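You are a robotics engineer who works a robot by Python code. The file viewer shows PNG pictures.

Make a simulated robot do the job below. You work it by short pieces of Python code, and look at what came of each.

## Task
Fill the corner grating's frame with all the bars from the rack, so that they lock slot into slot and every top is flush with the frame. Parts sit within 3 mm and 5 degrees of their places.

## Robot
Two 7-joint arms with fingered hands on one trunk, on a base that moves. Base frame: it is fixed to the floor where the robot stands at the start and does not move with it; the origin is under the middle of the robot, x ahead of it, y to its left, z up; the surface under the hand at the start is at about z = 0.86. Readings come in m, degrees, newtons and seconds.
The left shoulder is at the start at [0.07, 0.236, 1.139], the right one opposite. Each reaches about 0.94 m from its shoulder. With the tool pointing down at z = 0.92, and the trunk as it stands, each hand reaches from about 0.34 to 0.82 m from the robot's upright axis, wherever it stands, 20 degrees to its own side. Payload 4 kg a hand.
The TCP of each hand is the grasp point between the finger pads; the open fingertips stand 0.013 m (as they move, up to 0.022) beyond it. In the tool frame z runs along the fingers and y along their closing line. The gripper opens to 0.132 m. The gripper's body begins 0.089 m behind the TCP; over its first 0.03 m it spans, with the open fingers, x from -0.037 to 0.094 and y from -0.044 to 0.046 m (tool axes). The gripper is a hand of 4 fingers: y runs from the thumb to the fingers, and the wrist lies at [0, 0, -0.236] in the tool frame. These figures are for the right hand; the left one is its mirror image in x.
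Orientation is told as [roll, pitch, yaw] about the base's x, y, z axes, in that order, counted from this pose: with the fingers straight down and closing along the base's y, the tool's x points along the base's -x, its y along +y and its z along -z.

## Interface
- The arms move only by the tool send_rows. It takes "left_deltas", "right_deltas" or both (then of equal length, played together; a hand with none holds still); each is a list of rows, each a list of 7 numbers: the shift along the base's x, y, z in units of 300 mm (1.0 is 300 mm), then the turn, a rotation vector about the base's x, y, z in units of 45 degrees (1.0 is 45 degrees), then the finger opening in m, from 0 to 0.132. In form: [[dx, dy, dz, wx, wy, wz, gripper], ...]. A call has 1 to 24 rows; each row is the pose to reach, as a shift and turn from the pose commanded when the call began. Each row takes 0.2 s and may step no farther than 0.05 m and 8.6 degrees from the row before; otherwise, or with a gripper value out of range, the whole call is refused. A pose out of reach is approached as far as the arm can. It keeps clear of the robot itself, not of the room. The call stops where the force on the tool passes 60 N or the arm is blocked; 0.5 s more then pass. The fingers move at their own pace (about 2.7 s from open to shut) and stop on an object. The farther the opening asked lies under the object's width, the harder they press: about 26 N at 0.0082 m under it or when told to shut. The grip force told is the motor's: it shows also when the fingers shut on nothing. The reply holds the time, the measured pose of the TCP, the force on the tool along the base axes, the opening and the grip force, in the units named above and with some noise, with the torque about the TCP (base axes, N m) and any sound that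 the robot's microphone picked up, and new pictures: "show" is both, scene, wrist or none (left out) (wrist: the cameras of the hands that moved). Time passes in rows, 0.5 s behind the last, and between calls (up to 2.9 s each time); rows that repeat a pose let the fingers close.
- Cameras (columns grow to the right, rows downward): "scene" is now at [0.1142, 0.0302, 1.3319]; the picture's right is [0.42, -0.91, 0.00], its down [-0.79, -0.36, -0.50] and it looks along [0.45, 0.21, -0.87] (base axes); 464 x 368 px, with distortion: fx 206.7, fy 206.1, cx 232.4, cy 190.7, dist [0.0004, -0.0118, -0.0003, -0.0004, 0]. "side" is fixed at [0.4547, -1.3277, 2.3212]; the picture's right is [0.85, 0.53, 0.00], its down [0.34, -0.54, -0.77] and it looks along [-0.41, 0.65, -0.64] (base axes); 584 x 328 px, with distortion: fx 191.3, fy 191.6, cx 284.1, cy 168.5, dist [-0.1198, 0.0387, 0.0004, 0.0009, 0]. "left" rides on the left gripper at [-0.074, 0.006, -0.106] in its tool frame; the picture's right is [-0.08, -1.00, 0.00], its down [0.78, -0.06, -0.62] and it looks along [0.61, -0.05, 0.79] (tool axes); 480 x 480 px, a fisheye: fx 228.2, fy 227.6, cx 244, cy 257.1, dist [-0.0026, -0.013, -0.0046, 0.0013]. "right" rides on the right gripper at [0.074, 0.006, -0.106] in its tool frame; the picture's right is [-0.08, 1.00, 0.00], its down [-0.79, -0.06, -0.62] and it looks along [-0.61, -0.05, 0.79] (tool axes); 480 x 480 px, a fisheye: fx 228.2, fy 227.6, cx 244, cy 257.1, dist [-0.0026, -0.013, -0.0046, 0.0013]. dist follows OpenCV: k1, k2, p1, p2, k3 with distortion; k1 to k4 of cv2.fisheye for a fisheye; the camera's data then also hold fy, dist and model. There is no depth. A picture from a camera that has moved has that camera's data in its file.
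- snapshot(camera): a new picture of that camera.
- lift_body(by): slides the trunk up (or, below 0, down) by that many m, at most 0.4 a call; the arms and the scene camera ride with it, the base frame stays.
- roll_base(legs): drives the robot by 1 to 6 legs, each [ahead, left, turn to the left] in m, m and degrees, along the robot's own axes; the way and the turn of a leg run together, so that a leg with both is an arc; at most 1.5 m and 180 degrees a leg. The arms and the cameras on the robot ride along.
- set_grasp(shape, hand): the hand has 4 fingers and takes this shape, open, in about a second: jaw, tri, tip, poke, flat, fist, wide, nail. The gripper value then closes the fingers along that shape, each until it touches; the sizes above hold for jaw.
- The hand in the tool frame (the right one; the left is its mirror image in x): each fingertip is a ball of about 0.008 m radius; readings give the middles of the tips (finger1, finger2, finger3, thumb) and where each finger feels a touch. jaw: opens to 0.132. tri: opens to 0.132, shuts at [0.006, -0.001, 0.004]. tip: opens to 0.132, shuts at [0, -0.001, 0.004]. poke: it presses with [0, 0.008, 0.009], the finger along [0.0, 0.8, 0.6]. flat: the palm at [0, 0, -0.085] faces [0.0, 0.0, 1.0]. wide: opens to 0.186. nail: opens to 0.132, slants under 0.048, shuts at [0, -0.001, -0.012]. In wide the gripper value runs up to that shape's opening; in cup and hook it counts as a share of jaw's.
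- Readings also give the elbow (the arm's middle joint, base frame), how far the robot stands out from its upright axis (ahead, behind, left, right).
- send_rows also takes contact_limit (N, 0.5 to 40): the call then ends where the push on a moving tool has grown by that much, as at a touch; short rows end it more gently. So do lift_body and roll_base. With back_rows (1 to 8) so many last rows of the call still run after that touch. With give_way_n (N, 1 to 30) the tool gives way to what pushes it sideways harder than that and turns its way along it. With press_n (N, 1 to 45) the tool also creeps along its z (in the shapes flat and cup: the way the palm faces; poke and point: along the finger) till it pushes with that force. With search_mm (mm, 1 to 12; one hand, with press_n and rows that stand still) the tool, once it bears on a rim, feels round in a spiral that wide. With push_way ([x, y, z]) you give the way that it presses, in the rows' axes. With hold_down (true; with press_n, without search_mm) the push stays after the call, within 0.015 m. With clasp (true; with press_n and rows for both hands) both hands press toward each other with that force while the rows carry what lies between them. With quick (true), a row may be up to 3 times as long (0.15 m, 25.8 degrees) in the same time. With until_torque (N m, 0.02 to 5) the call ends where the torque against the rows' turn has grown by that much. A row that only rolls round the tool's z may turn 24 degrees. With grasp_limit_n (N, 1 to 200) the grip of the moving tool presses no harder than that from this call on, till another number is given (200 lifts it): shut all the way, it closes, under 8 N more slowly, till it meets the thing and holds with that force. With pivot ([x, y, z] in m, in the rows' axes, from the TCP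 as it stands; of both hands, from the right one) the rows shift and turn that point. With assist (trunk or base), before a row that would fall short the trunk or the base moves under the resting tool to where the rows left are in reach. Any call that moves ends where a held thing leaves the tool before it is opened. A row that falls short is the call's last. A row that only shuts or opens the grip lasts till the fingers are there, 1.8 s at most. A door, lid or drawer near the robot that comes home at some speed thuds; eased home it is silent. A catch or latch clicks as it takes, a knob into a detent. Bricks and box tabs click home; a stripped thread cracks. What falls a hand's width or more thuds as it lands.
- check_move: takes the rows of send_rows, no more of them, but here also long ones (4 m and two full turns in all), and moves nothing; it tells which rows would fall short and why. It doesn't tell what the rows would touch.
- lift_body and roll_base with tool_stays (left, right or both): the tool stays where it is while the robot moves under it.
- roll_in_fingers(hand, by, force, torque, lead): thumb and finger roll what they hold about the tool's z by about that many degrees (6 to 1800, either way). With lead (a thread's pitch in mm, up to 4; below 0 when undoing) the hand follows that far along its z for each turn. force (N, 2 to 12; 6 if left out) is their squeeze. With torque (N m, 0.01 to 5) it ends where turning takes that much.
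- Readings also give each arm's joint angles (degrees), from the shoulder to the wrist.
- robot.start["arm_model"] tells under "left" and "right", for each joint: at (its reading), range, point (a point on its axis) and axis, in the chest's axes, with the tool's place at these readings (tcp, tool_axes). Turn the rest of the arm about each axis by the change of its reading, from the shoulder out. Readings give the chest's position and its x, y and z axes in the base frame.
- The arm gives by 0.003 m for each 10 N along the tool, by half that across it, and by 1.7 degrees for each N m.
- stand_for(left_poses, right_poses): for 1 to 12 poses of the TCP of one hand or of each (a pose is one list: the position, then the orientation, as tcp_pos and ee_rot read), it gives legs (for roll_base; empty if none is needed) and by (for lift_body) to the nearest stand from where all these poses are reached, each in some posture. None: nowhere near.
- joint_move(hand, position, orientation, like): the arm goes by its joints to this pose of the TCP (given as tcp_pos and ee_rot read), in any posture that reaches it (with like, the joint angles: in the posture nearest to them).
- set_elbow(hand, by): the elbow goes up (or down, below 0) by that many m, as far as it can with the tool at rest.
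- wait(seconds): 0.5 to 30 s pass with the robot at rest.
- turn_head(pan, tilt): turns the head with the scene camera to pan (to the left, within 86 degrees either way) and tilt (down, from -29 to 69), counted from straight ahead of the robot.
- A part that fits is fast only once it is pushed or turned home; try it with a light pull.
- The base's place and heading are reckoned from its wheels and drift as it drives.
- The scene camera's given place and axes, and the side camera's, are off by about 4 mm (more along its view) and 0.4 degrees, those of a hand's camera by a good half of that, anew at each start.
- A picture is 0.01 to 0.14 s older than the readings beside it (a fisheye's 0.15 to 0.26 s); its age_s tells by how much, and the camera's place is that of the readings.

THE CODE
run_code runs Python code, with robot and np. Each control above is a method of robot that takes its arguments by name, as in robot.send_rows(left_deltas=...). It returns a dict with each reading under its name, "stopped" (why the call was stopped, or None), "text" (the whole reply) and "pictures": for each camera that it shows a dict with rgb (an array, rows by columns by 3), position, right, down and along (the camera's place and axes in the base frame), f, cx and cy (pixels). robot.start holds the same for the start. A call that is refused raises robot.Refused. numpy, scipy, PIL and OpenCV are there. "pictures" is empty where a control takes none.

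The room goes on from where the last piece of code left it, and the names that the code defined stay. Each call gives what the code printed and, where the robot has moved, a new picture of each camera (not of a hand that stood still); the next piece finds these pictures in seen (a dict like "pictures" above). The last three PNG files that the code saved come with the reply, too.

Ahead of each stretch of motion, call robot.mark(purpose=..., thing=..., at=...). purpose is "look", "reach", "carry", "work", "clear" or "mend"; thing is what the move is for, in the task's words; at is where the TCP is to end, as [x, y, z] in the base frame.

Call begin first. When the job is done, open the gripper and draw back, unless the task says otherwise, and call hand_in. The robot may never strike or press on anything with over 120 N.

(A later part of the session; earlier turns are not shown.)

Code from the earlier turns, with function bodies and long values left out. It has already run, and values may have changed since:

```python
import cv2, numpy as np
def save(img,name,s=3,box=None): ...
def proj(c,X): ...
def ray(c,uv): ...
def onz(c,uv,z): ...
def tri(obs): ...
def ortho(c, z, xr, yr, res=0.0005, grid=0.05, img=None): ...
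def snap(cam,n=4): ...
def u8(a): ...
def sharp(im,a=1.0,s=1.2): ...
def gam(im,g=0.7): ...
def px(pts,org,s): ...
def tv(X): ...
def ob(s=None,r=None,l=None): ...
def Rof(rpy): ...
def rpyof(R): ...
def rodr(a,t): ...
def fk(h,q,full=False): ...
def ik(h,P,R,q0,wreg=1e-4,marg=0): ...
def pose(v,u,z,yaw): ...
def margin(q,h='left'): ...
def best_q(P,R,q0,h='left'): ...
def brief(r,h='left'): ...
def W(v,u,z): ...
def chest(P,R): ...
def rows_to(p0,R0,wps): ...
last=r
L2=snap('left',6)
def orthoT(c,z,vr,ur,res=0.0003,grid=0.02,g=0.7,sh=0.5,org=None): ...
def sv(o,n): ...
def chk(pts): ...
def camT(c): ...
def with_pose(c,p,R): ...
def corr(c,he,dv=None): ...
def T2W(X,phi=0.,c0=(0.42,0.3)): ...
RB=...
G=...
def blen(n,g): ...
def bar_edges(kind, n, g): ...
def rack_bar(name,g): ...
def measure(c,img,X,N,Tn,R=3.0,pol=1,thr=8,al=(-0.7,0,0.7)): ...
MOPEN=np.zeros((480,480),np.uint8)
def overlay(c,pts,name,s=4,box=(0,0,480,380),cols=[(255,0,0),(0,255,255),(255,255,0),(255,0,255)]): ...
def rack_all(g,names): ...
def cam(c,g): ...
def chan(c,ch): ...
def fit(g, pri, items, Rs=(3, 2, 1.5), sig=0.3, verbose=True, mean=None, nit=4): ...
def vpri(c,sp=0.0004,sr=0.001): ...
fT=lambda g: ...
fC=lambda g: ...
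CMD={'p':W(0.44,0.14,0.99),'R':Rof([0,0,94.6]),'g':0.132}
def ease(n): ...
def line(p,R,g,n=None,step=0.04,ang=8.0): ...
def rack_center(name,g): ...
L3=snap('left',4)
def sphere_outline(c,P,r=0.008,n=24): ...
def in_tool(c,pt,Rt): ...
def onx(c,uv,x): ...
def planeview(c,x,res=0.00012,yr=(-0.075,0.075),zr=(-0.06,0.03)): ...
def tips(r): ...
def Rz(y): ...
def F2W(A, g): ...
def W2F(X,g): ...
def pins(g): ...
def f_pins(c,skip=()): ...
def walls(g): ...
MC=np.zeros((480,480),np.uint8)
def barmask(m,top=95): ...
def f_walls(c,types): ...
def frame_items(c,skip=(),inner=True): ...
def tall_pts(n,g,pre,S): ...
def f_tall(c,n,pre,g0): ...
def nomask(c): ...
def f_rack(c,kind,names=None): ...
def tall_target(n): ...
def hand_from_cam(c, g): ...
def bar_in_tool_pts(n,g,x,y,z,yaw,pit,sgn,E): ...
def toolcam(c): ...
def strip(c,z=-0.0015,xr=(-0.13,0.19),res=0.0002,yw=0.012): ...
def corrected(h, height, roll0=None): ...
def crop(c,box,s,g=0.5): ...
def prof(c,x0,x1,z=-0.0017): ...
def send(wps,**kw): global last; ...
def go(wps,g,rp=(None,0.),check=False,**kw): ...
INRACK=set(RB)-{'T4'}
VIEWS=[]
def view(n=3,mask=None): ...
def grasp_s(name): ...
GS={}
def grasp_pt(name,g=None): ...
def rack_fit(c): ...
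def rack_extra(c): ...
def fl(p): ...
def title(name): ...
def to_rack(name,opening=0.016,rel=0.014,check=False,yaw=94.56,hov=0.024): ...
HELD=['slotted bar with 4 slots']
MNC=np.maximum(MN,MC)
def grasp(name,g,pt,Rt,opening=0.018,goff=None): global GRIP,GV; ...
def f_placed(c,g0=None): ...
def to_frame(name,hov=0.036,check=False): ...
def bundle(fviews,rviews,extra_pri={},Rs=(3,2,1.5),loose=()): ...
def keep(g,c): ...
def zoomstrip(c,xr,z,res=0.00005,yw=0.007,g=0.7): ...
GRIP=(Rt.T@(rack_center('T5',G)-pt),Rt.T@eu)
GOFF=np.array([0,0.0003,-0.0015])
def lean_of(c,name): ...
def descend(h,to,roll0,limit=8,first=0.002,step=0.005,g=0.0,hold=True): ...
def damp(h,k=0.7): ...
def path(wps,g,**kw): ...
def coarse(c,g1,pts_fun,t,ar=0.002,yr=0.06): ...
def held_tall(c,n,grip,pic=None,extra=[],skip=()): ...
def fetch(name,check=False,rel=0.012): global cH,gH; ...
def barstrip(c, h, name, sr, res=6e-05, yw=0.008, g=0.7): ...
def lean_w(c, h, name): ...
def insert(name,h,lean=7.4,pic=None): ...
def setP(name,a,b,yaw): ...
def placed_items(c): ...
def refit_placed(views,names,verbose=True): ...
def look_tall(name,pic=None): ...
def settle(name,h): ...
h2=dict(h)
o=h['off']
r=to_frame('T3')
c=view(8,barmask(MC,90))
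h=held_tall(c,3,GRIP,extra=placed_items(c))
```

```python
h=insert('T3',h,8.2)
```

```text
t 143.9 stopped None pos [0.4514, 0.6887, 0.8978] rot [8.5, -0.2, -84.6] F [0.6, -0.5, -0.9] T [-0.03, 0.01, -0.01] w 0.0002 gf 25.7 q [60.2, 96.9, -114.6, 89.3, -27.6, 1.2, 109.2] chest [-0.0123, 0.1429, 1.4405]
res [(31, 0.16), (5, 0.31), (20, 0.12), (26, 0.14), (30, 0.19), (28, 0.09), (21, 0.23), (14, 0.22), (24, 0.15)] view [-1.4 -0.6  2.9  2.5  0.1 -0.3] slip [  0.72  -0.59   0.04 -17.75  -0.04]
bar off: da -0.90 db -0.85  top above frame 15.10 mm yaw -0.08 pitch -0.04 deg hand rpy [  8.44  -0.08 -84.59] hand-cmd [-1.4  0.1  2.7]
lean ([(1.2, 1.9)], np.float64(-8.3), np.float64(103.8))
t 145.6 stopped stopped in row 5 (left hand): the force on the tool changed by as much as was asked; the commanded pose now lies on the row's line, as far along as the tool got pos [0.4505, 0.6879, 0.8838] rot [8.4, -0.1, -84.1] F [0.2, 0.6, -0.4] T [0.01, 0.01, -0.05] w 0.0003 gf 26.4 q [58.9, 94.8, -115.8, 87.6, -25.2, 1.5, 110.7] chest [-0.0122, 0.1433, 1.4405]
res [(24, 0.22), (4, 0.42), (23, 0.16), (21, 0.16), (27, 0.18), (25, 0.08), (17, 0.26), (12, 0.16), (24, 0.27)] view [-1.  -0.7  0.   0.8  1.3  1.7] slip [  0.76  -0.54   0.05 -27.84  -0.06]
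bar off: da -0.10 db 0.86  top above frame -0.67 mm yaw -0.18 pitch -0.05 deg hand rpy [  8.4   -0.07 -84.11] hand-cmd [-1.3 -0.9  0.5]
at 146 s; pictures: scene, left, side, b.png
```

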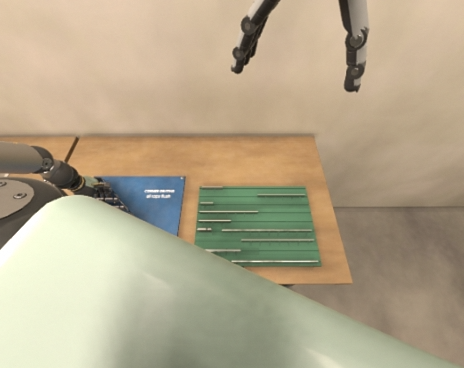

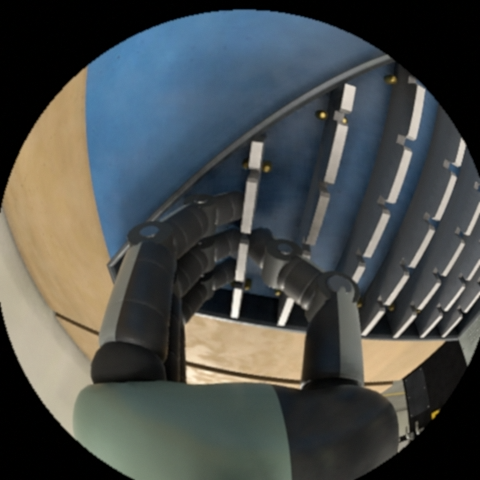

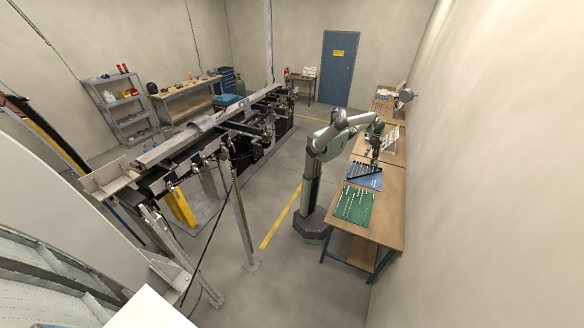

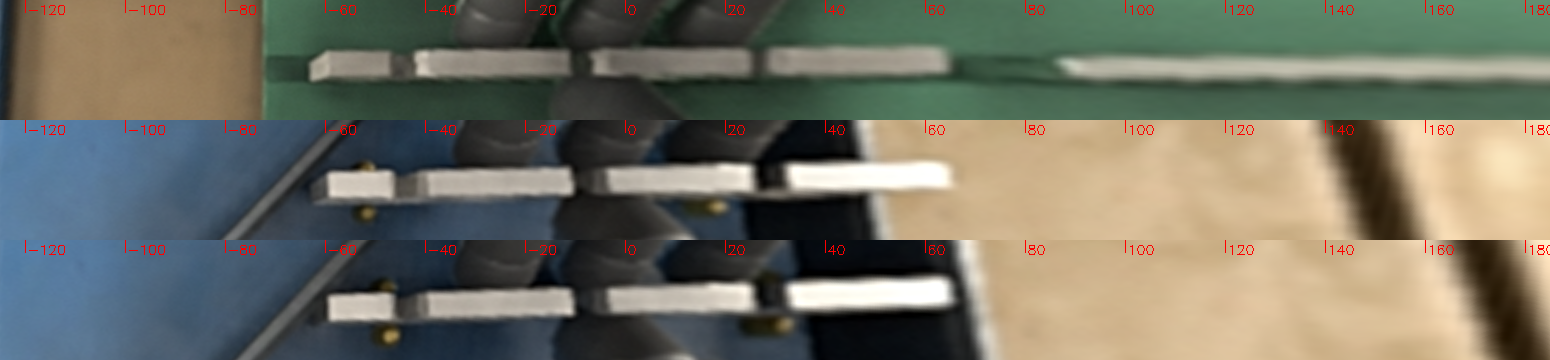

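```python
settle('T3',h); LEAND=7.6
fetch('T2',rel=0.009,check=False)
r=to_frame('T2'); h=look_tall('T2','a.png'); print(lean_w(VIEWS[-1],h,'T2'))
sv(barstrip(VIEWS[-1],h,'T2',(-0.015,0.06)),'b.png')
```

```text
t 153.6 stopped None pos [0.243, 0.2291, 0.9096] rot [7.8, 0.0, 94.5] F [0.6, 0.7, -0.3] T [0.02, -0.01, -0.01] w 0.0149 gf 0.1 q [55.2, 46.3, -105.4, 129.1, -69.3, -36.5, 11.6] chest [-0.0116, 0.1408, 1.444]
rack res [(20, 0.16), (134, 0.1)] view [-0.3  0.4 -0.1 -1.3  1.1  1.1] rpy [ 7.85 -0.06 94.49] hand-cmd [-0.1 -0.9  1.6]
t 155.8 stopped None pos [0.2436, 0.2311, 0.8809] rot [7.4, 0.0, 94.5] F [-0.4, -0.5, 0.4] T [0.02, 0.01, 0.02] w 0.0 gf 25.9 q [52.2, 46.1, -106.0, 124.7, -64.7, -38.4, 5.8] chest [-0.0126, 0.1412, 1.4412]
touch [[-0.0227, 0.0015, 0.0048], [0.0004, 0.0026, 0.0042], [0.0233, 0.0022, 0.0049], [0.0004, -0.0031, 0.005]]
rack res [(17, 0.13), (92, 0.08)] view [-0.1 -0.4  0.2  2.   0.1  0.9] rpy [ 7.37 -0.08 94.56] hand-cmd [ 0.1 -0.6  1.5]
grip [ 1.49  0.48 -1.57] grasp pt [ 0.31  0.48 -1.57] [-1.     -0.0004  0.0013]
t 160.3 stopped None pos [0.484, 0.7137, 0.922] rot [7.7, -0.1, 94.5] F [-0.8, -0.1, -2.2] T [0.01, 0.01, 0.03] w 0.0 gf 25.6 q [61.6, 83.5, -103.6, 64.1, -57.8, 15.1, -81.5] chest [-0.0124, 0.1433, 1.4399]
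res [(46, 0.11), (52, 0.12), (5, 0.15), (6, 0.06), (8, 0.3), (14, 0.07), (24, 0.14), (36, 0.06), (48, 0.21), (57, 0.15), (16, 0.23)] view [ 1.9 -1.1  0.2 -1.8 -0.7 -0.4] slip [-0.29  0.85  0.05 -9.76  0.07]
bar off: da 0.58 db 2.55  top above frame 36.98 mm yaw -0.67 pitch 0.15 deg hand rpy [ 7.58  0.07 94.47] hand-cmd [ 1.  -1.6  0.9]
([], np.float64(-7.91), np.float64(104.0))
at 160 s; pictures: scene, left, side, a.png, b.png
```

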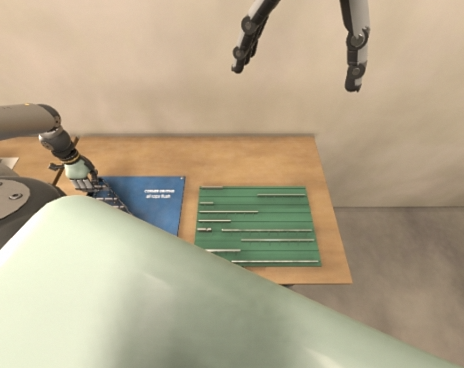

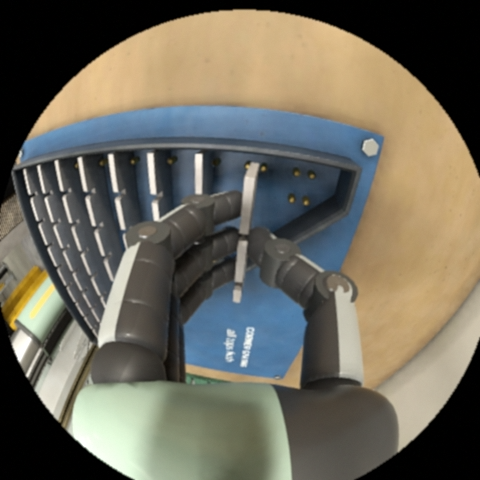

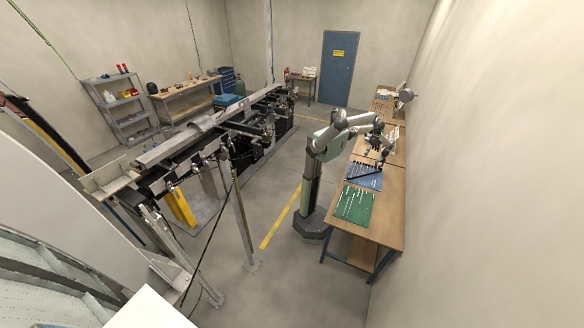

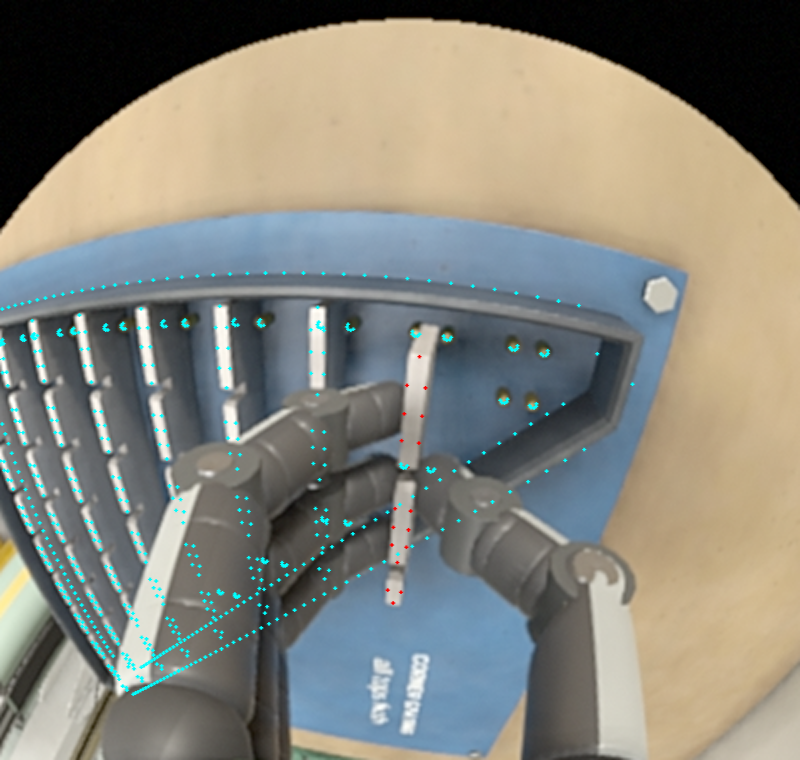

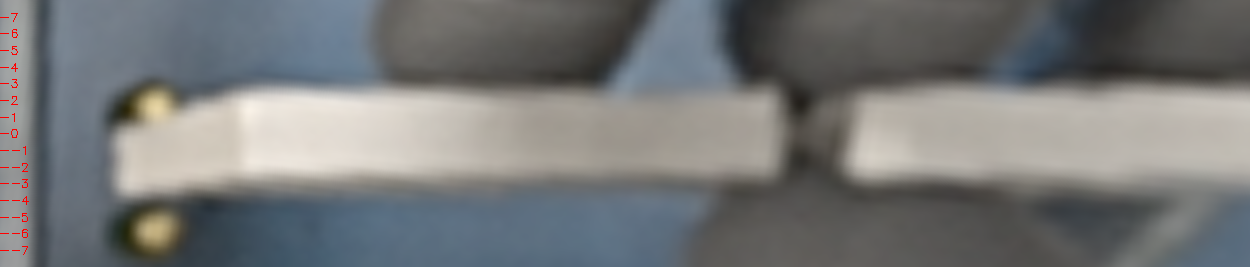

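```python
o=h['off']; h['off']=(o[0],o[1]-0.0003,*o[2:])
h=insert('T2',h,7.5,pic='a.png')
```

```text
t 161.8 stopped None pos [0.4861, 0.7144, 0.8973] rot [7.8, 0.1, 95.0] F [-0.4, -1.4, -0.4] T [0.0, 0.03, 0.04] w 0.0 gf 26.5 q [58.1, 80.3, -104.5, 60.0, -54.0, 17.6, -80.4] chest [-0.0122, 0.1431, 1.4399]
res [(45, 0.13), (44, 0.12), (7, 0.09), (3, 0.25), (8, 0.23), (15, 0.05), (27, 0.13), (38, 0.07), (50, 0.19), (55, 0.21), (15, 0.24)] view [-1.7  1.4  3.1 -0.2  0.7  0.4] slip [-0.29  1.04  0.05 -9.98  0.07]
bar off: da -0.84 db -0.13  top above frame 15.18 mm yaw -0.15 pitch 0.08 deg hand rpy [ 7.77 -0.01 95.  ] hand-cmd [ 0.1 -1.1  3.1]
lean ([], np.float64(-8.24), np.float64(104.1))
t 163.5 stopped stopped in row 5 (left hand): the force on the tool changed by as much as was asked; the commanded pose now lies on the row's line, as far along as the tool got pos [0.4855, 0.7147, 0.8844] rot [7.3, 0.1, 95.5] F [-0.6, -2.2, 0.2] T [0.01, 0.02, 0.02] w 0.0 gf 25.5 q [55.8, 78.8, -104.6, 58.3, -51.2, 18.7, -79.1] chest [-0.0122, 0.1429, 1.4399]
res [(38, 0.12), (75, 0.25), (10, 0.13), (2, 0.37), (7, 0.43), (18, 0.08), (29, 0.14), (42, 0.09), (48, 0.12), (56, 0.31), (17, 0.32)] view [ 0.1  0.4  0.6 -1.   1.3 -0.9] slip [-0.27  1.09  0.05 -6.84  0.07]
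bar off: da 0.13 db -0.08  top above frame -1.85 mm yaw 0.48 pitch 0.10 deg hand rpy [ 7.43  0.02 95.45] hand-cmd [ 0.4 -1.  -1.1]
at 164 s; pictures: scene, left, side, a.png, b.png
```

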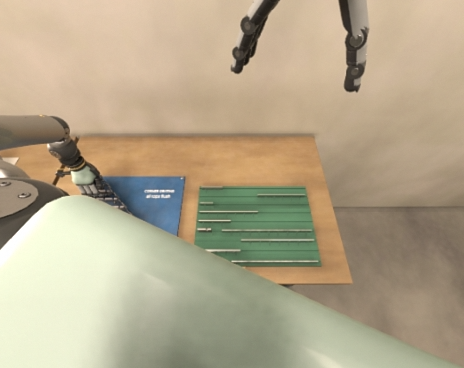

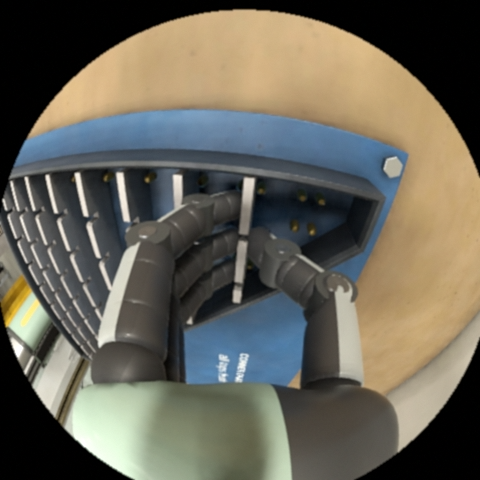

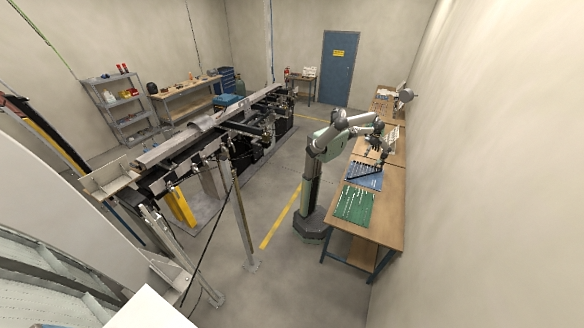

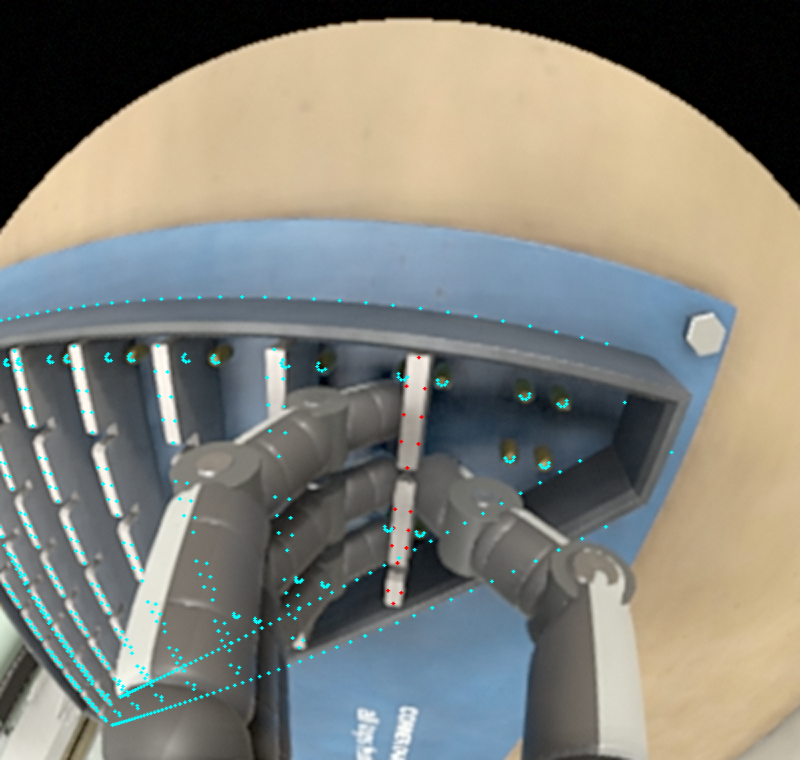

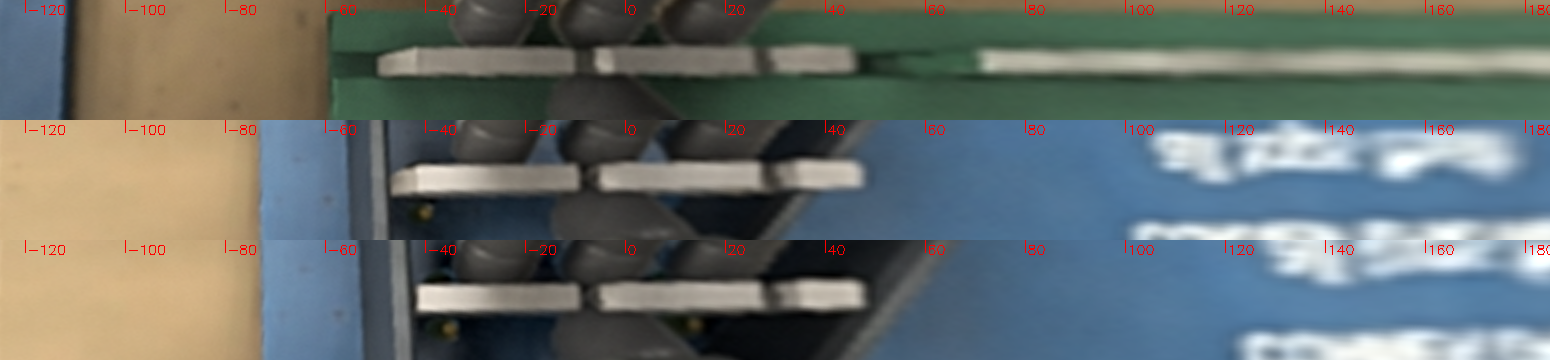

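```python
settle('T2',h)
up=CMD['p'].copy(); up[2]=0.945
robot.mark(purpose='clear',thing=HELD[0],at=fl(up))
r=send([(CMD['p'],CMD['R'],0.010)]+line(up,CMD['R'],0.010,n=5)); brief(r)
robot.mark(purpose='reach',thing=title('T1'),at=fl(rack_center('T1',G)))
r=robot.set_grasp(shape='tip',hand='left'); last=r; brief(r); print(r['left_fingertips'])
c=view(4,MOPEN)
for nm in ('T2','T3','T8','T9'): pass
```

```text
t 166.0 stopped None pos [0.4855, 0.7143, 0.9443] rot [7.3, 0.1, 95.6] F [-0.1, 0.3, -0.2] T [0.01, -0.03, 0.02] w 0.0098 gf 0.2 q [62.7, 86.1, -100.4, 66.2, -61.4, 13.6, -81.9] chest [-0.0123, 0.1433, 1.4399]
t 166.9 stopped None pos [0.4856, 0.7142, 0.9444] rot [7.3, 0.1, 95.5] F [0.7, 0.3, 0.2] T [0.01, -0.02, 0.0] w 0.1283 gf 0.1 q [62.7, 86.0, -100.4, 66.1, -61.4, 13.6, -81.9] chest [-0.0124, 0.1433, 1.4399]
[[-0.0231, 0.095, -0.0064], [0.0007, 0.0733, 0.0055], [0.0228, 0.0994, -0.0083], [0.0, -0.0726, 0.0055]]
at 167 s; pictures: scene, left, side
```

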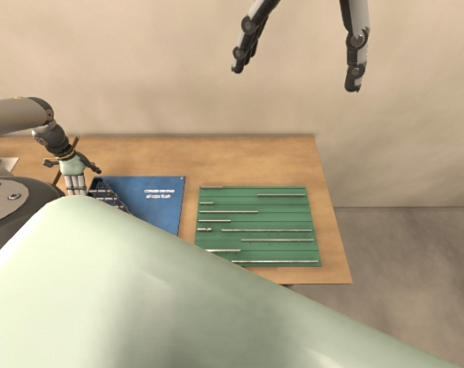

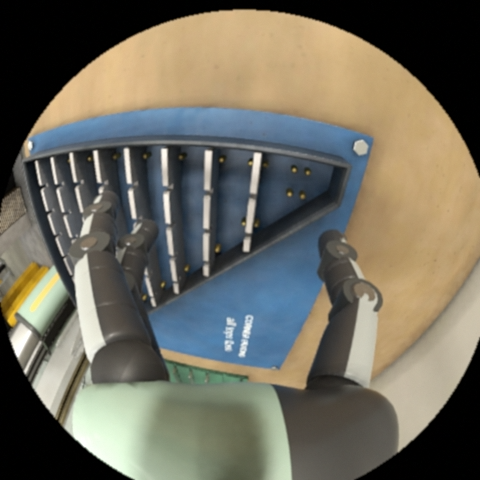

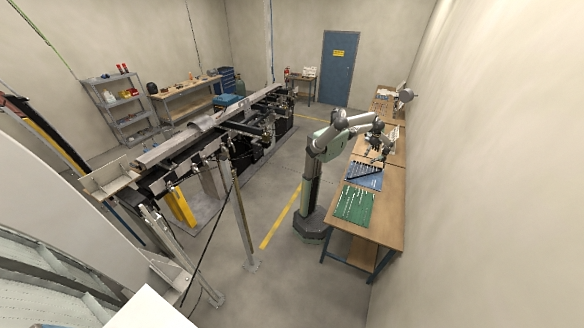

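```python
def approach(name,opening=0.017,yaw=94.56,hov=0.024,goff=None):
    goff=GOFF if goff is None else goff
    P,eu=grasp_pt(name); R=Rof([LEAND,0,yaw]); tgt=P-R@goff
    robot.mark(purpose='reach',thing=title(name),at=fl(tgt))
    r=go([(np.array([tgt[0],tgt[1],0.94]),yaw,0.015),(tgt+np.array([0,0,hov]),yaw)],opening,acc=0.009); brief(r); return r
GS['T1']=0.0205; GOFF=np.array([0,0.0003,-0.001])
r=approach('T1'); print(r['left_fingertips'])
cH=view(3,np.maximum(MNC,MOPEN)); gH,pt,Rt=rack_fit(cH)
overlay(cH,[proj(cam(cH,gH),rack_all(gH,sorted(INRACK))[0])],'a.png',2.5,(0,0,480,400))
```

```text
t 170.8 stopped None pos [0.3555, 0.2605, 0.9061] rot [7.7, -0.2, 94.5] F [0.7, -0.4, 0.5] T [-0.01, -0.02, -0.05] w 0.0166 gf 0.1 q [60.9, 54.9, -100.9, 118.2, -66.7, -23.2, -6.9] chest [-0.0123, 0.1417, 1.4397]
[[-0.0229, 0.0974, -0.0083], [0.0001, 0.0165, 0.0046], [0.0226, 0.1029, -0.0119], [0.0004, -0.0183, 0.0027]]
rack res [(7, 0.11), (92, 0.1)] view [-0.7 -0.1  1.2  1.   1.8  0.3] rpy [ 7.67 -0.2  94.55] hand-cmd [ 0.  -2.5 -0.8]
at 171 s; pictures: scene, left, side, a.png
```

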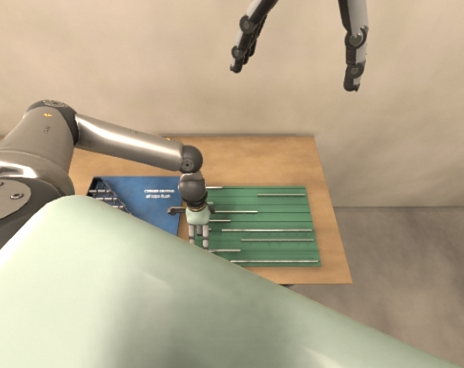

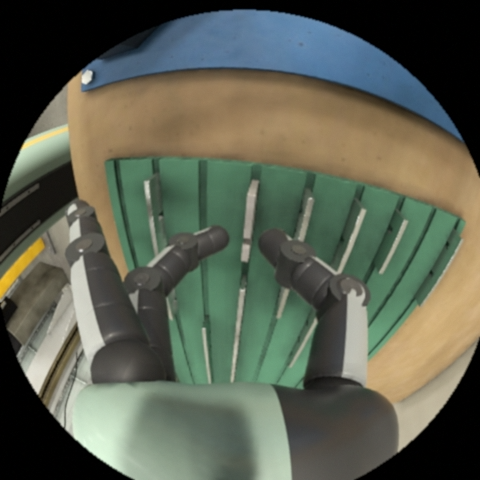

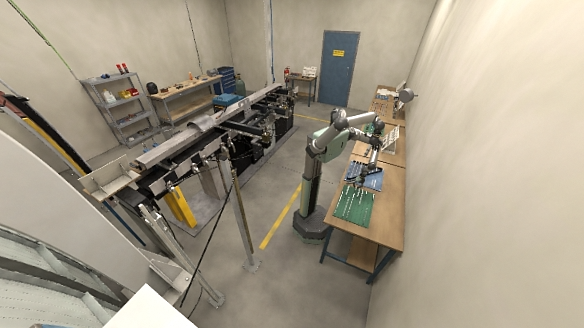

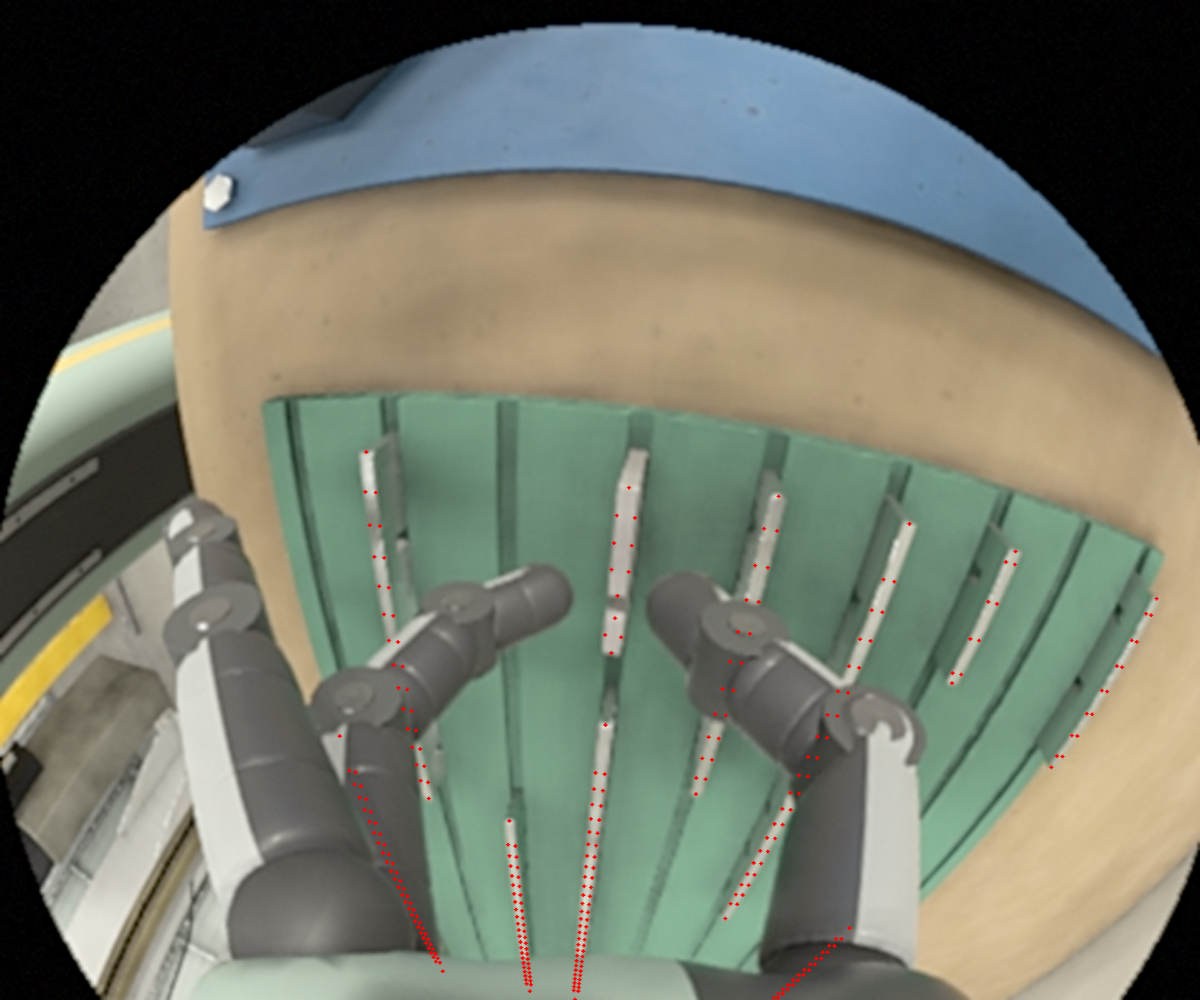

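```python
MT=np.zeros((480,480),np.uint8)
cv2.fillPoly(MT,[np.array([(60,200),(80,194),(98,205),(112,245),(125,272),(175,228),(222,220),(243,226),(240,252),(205,272),(172,300),(178,380),(80,380),(62,260)]),np.array([(245,228),(275,224),(320,245),(378,290),(372,380),(298,380),(300,315),(258,275),(243,250)])],1)
MNC=MT; MC=MT
r=grasp('T1',gH,pt,Rt,opening=0.017); print(r['left_fingertips'])
assert len(r.get('left_touch',[]))>=2
r=to_frame('T1'); h=look_tall('T1','a.png'); print(r['left_fingertips'],r['left_touch'])
sv(np.concatenate([barstrip(VIEWS[-1],h,'T1',(-0.018,0.058))]+[cv2.resize(strip(c_,xr=(-0.04,0.04),res=0.00006,z=GRIP[0][2],yw=0.008),(1267,267)) for c_ in (GV,VIEWS[-1])],0),'b.png')
print(lean_w(VIEWS[-1],h,'T1'))
```

```text
t 173.3 stopped None pos [0.3568, 0.2625, 0.8822] rot [7.7, 0.4, 94.5] F [-0.7, -0.2, 1.1] T [0.01, 0.03, -0.01] w 0.0012 gf 25.7 q [58.3, 54.8, -101.5, 114.9, -62.8, -24.1, -11.3] chest [-0.0124, 0.142, 1.4397]
touch [None, [0.0004, 0.0026, 0.0034], None, [0.0008, -0.0023, 0.0028]]
rack res [(5, 0.31), (84, 0.12)] view [-0.5  0.  -0.1  0.1  1.6  0.6] rpy [ 7.7   0.31 94.49] hand-cmd [ 0.7 -0.1 -1.2]
grip [ 7.49  1.18 -1.28] grasp pt [ 2.35  1.19 -1.31] [-1.      0.0015 -0.0052]
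[[-0.0232, 0.0922, -0.003], [-0.0003, 0.0071, 0.005], [0.023, 0.0937, -0.0051], [-0.0001, -0.0091, 0.002]]
t 178.4 stopped None pos [0.5195, 0.7409, 0.9211] rot [7.6, -0.2, 94.6] F [0.6, 0.5, -1.0] T [-0.01, -0.05, -0.03] w 0.0012 gf 26.0 q [58.0, 74.4, -98.5, 43.9, -62.6, 20.5, -91.6] chest [-0.0115, 0.1446, 1.4403]
res [(27, 0.16), (41, 0.1), (10, 0.1), (8, 0.16), (10, 0.06), (9, 0.06), (3, 0.11), (3, 0.06), (16, 0.07), (30, 0.16), (44, 0.22), (6, 0.2)] view [ 1.3  0.2  1.  -1.1 -0.9  0.9] slip [ 0.19  0.24 -0.    1.24 -0.01]
bar off: da 0.80 db 0.99  top above frame 35.11 mm yaw 0.05 pitch -0.43 deg hand rpy [ 7.55 -0.12 94.5 ] hand-cmd [ 0.7 -0.7 -0.9]
[[-0.0233, 0.0777, 0.0041], [-0.0003, 0.0071, 0.005], [0.0227, 0.0784, 0.0037], [-0.0001, -0.0091, 0.002]] [None, [0.0002, 0.0014, 0.0046], None, [0.0004, -0.0032, 0.0027]]
([], np.float64(-9.05), np.float64(104.5))
at 178 s; pictures: scene, left, side, a.png, b.png
```

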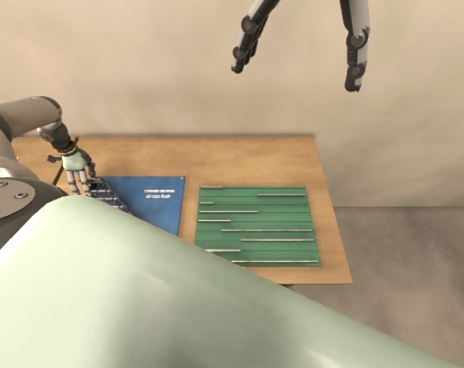

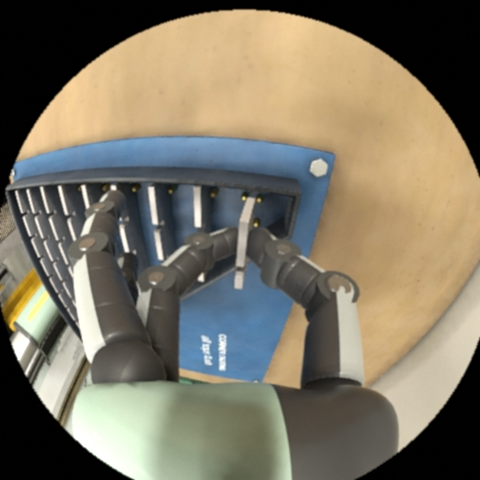

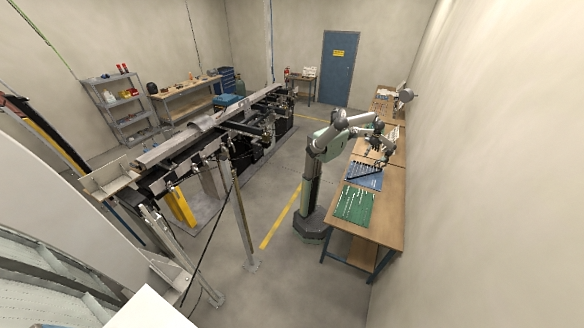

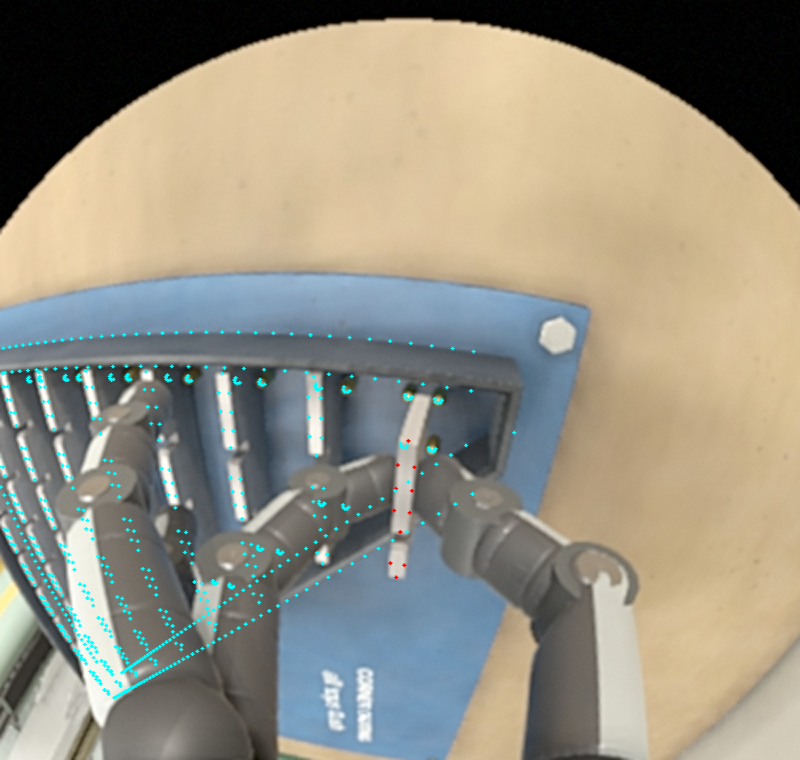

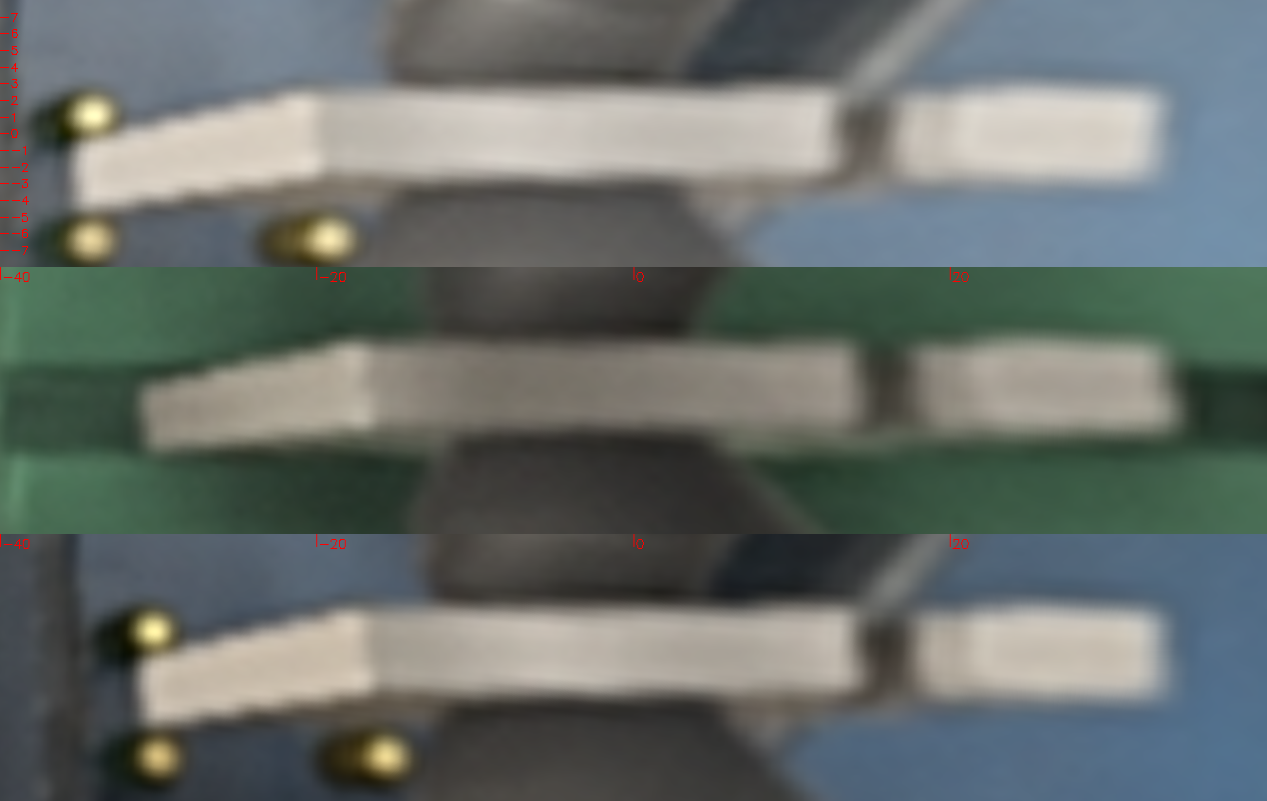

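```python
MT2=MT.copy(); cv2.fillPoly(MT2,[np.array([(60,200),(88,190),(112,183),(130,195),(140,255),(150,290),(178,375),(80,380)])],1); MNC=MC=MT2
ln=np.sin(np.radians(8.3))
r=descend(h,0.013,ln,limit=6,first=0.0015,step=0.006); brief(r); print(r['left_fingertips'],r['left_touch'])
h=look_tall('T1')
if not r['stopped'] and abs(h['off'][0])<0.002 and abs(h['off'][1])<0.002:
    r=descend(damp(h,0.7),-0.002,ln,limit=6,first=0.0005,step=0.005,hold=False); brief(r); print(r['left_fingertips'],r['left_touch'])
    h=look_tall('T1','a.png')
```

```text
t 180.0 stopped None pos [0.5183, 0.7413, 0.8999] rot [8.5, 0.5, 94.5] F [-0.2, -0.2, -1.3] T [-0.01, -0.01, 0.0] w 0.0012 gf 26.2 q [55.7, 68.6, -103.2, 35.1, -59.5, 27.3, -92.0] chest [-0.0117, 0.1435, 1.4446]
[[-0.0233, 0.0777, 0.0041], [-0.0003, 0.0071, 0.005], [0.0227, 0.0784, 0.0037], [-0.0001, -0.0091, 0.002]] [None, [0.0004, 0.0017, 0.0044], None, [0.0006, -0.0032, 0.0024]]
res [(6, 0.13), (72, 0.12), (10, 0.07), (7, 0.25), (8, 0.1), (1, 0.02), (9, 0.13), (23, 0.11), (37, 0.13), (45, 0.22), (6, 0.14)] view [ 0.6  0.  -1.5 -0.4  2.8  1.1] slip [ 0.21  0.42 -0.    4.37 -0.01]
bar off: da -0.80 db 0.23  top above frame 13.49 mm yaw 0.16 pitch 0.11 deg hand rpy [ 8.48  0.42 94.44] hand-cmd [-0.1 -0.8 -0.4]
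t 181.3 stopped None pos [0.5194, 0.7401, 0.8846] rot [8.7, 0.2, 94.5] F [2.1, 1.2, 3.9] T [-0.01, 0.28, -0.04] w 0.0012 gf 26.4 q [55.1, 66.0, -106.1, 31.8, -57.7, 30.3, -91.0] chest [-0.0103, 0.1431, 1.4403]
[[-0.0231, 0.0801, 0.0032], [-0.0003, 0.0071, 0.005], [0.0232, 0.0788, 0.0036], [-0.0001, -0.0091, 0.002]] [[-0.0232, 0.0779, 0.0087], [-0.0008, 0.0013, 0.004], [0.0229, 0.0749, 0.0091], [-0.0004, -0.0027, 0.0027]]
res [(15, 0.2), (56, 0.12), (10, 0.06), (7, 0.2), (2, 0.05), (16, 0.11), (29, 0.06), (41, 0.18), (45, 0.26), (7, 0.16)] view [-0.4  0.7  0.3 -0.5 -2.4  1.8] slip [ 0.25  0.63 -0.02  4.04 -0.03]
bar off: da -0.29 db 0.68  top above frame 0.41 mm yaw 0.26 pitch 0.00 deg hand rpy [ 8.54  0.32 94.56] hand-cmd [-0.2 -1.2  2. ]
at 181 s; pictures: scene, left, side, a.png
```

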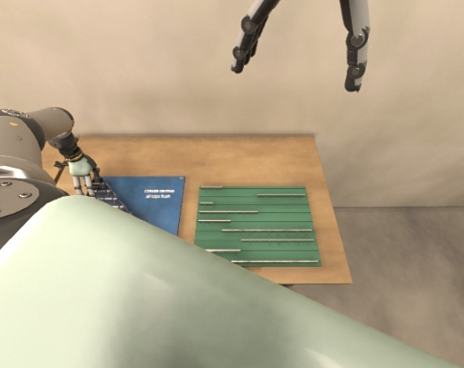

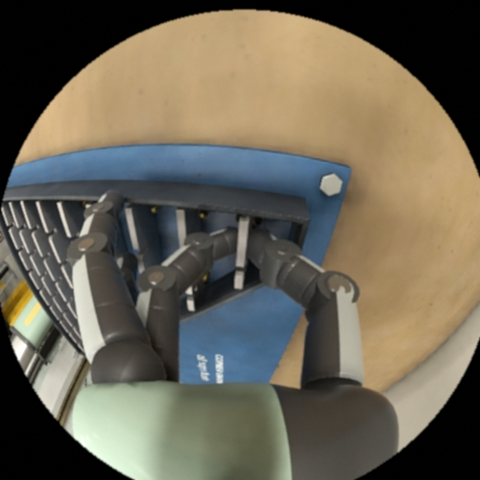

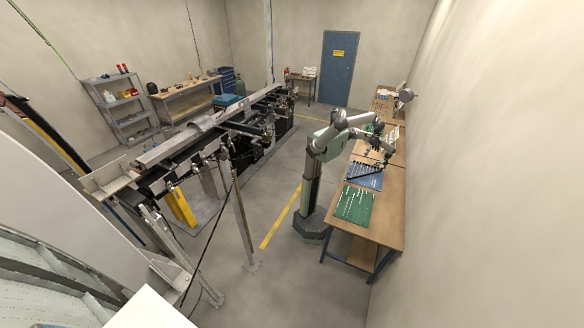

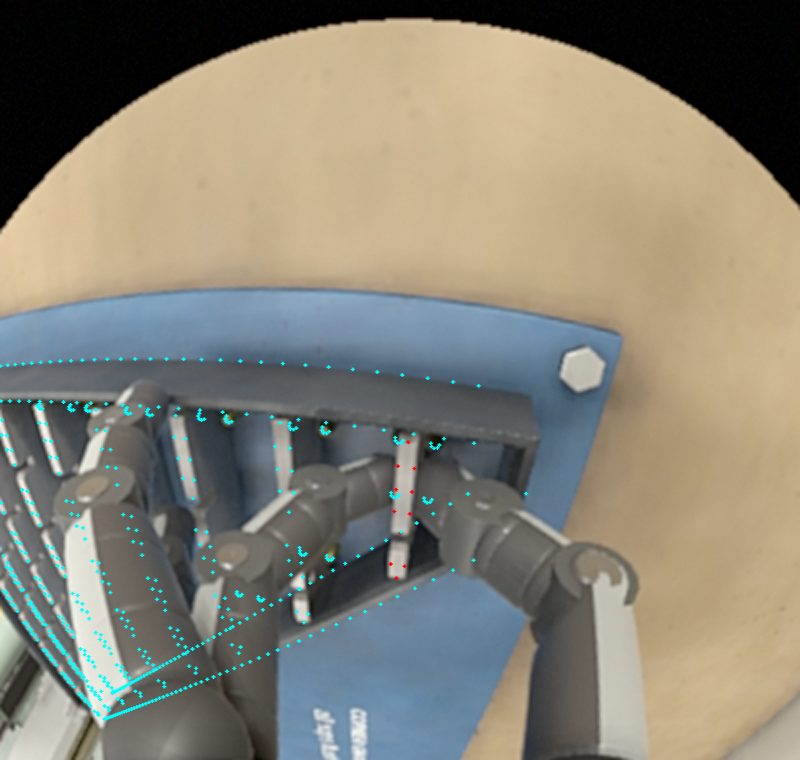

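```python
settle('T1',h)
G.update(kv0=0.2477,kv1=0.580,ku0=-0.190,ku1=0.265,zR=0.8605,zB=0.851,gw=0.0060,biask=0.,biasg=0.)
def rack_extra(c):
    cp=tv(c['position']); sel=[]
    for k,(key,sgn,lo,hi) in enumerate((('kv0',-1,'ku0','ku1'),('kv1',1,'ku0','ku1'),('ku0',-1,'kv0','kv1'),('ku1',1,'kv0','kv1'))):
        d=(cp[k//2]-G[key])*sgn
        if abs(d)<0.01: continue
        if k<2: ts=np.arange(G[lo]+0.01,G[hi]-0.005,0.012)
        else: ts=[G['rv']+(i+f)*G['rp'] for i in range(8) for f in (0.35,0.5,0.65)]
        for t in ts: sel.append((k,sgn,t,d>0))
    sel=np.array(sel,float); ki=sel[:,0].astype(int); ax=ki//2
    def f1(g):
        val=np.array([g['kv0'],g['kv1'],g['ku0'],g['ku1']])[ki]; z=np.where(sel[:,3]>0,g['zB'],g['zR'])
        P=np.stack([np.where(ax==0,val,sel[:,2]),np.where(ax==0,sel[:,2],val),z],1); N=np.stack([(ax==0)*sel[:,1],(ax==1)*sel[:,1],0*z],1)
        X=T2W(P,g['rphi']); return X,T2W(P+1e-3*N,g['rphi'])-X,T2W(P+1e-3*np.c_[N[:,1],-N[:,0],0*z],g['rphi'])-X
    gs=[]
    for i in range(9):
        v=G['rv']+i*G['rp']; d=v-cp[0]
        if abs(d)<0.012: continue
        occ=[(tv(rack_center(n,G))[1],blen(RB[n][2],G)/2+0.03) for n in c.get('inrack',RB) if RB[n][0]==i]
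        for u in np.arange(-0.18,0.26,0.012):
            if all(abs(u-m)>w for m,w in occ) and abs(u-cp[1])<0.2: gs.append((i,np.sign(d),u))
    gs=np.array(gs).reshape(-1,3)
    def f2(g):
        P=np.stack([g['rv']+gs[:,0]*g['rp']+gs[:,1]*g['gw']/2,gs[:,2],np.full(len(gs),g['zR'])],1); N=np.c_[gs[:,1],0*gs[:,:2]]
        X=T2W(P,g['rphi']); return X,T2W(P+1e-3*N,g['rphi'])-X,T2W(P+1e-3*np.c_[N[:,1],-N[:,0],N[:,2]],g['rphi'])-X
    return [(c,f1,'R',-1,'biask')]+([(c,f2,'G',-1,'biasg')] if len(gs) else [])
rv_=[c for c in VIEWS if tv(c['position'])[1]<0.4]; print([c['id'] for c in rv_])
use=[L2,L3]+rv_[2::2]
for c in (L2,L3): c['inrack']=set(RB)
pri=dict(kv0=.002,kv1=.002,ku0=.002,ku1=.002,zR=.003,zB=.004,gw=.001,biask=.3,biasg=.3); mean={}
for c in use: pri.update(vpri(c,0.0015,0.004)); mean.update({k:0. for k in vpri(c)})
items=[]
for c in use:
    items+=[(c,f_rack(c,k,c['inrack']),'R',1,'bias') for k in 'TC' if any(n[0]==k for n in c['inrack'])]+rack_extra(c)
g=fit(G,pri,[i for i in items if len(i[1](G)[0])],Rs=(5,3,2,1.5),mean=mean,verbose=False,nit=2)
print(' '.join('%s=%.2f(%.2f)'%((k,)+((g[k],g['_sd'][k]) if 'bias' in k else (g[k]*1e3,g['_sd'][k]*1e3))) for k in pri if k[0] not in 'LV'), G['zC'])
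print([(len(r),round(float(np.median(np.abs(r))*0.3),2)) for r in g['_rs'] if len(r)])
G.update({k:g[k] for k in pri})
c=rv_[-2]; overlay(c,[proj(cam(c,G),i[1](G)[0]) for i in rack_extra(c)],'a.png',2,(0,100,480,400))
# slot positions of the cross bars still to confirm
sv(np.concatenate([orthoT(cam(L3,G),G['zR'],(0.51,0.55),(-0.19,0.04),res=0.0002),orthoT(cam(L3,G),G['zR'],(0.245,0.385),(-0.19,0.04),res=0.0002)],0),'b.png')
```

```text
['V0', 'V1', 'V5', 'V6', 'V10', 'V11', 'V17', 'V18', 'V23', 'V24', 'V29', 'V30', 'V35', 'V36', 'V41', 'V42']
kv0=247.55(0.10) kv1=579.79(0.13) ku0=-193.98(0.23) ku1=264.93(0.14) zR=858.02(0.14) zB=847.61(0.70) gw=6.56(0.16) biask=-0.05(0.08) biasg=-0.19(0.10) 0.874002878791389
[(281, 0.11), (238, 0.11), (84, 0.26), (147, 0.09), (92, 0.1), (17, 1.32), (108, 0.14), (102, 0.14), (25, 0.17), (13, 0.08), (110, 0.16), (94, 0.12), (24, 0.36), (21, 0.19), (72, 0.14), (99, 0.12), (10, 0.07), (35, 0.1), (56, 0.2), (112, 0.15), (25, 0.13), (45, 0.12), (40, 0.13), (115, 0.1), (24, 0.07), (29, 0.07), (21, 0.17), (132, 0.1), (44, 0.17), (30, 0.1), (7, 0.06), (92, 0.13), (25, 0.14), (11, 0.07)]
at 181 s; pictures: a.png, b.png
```

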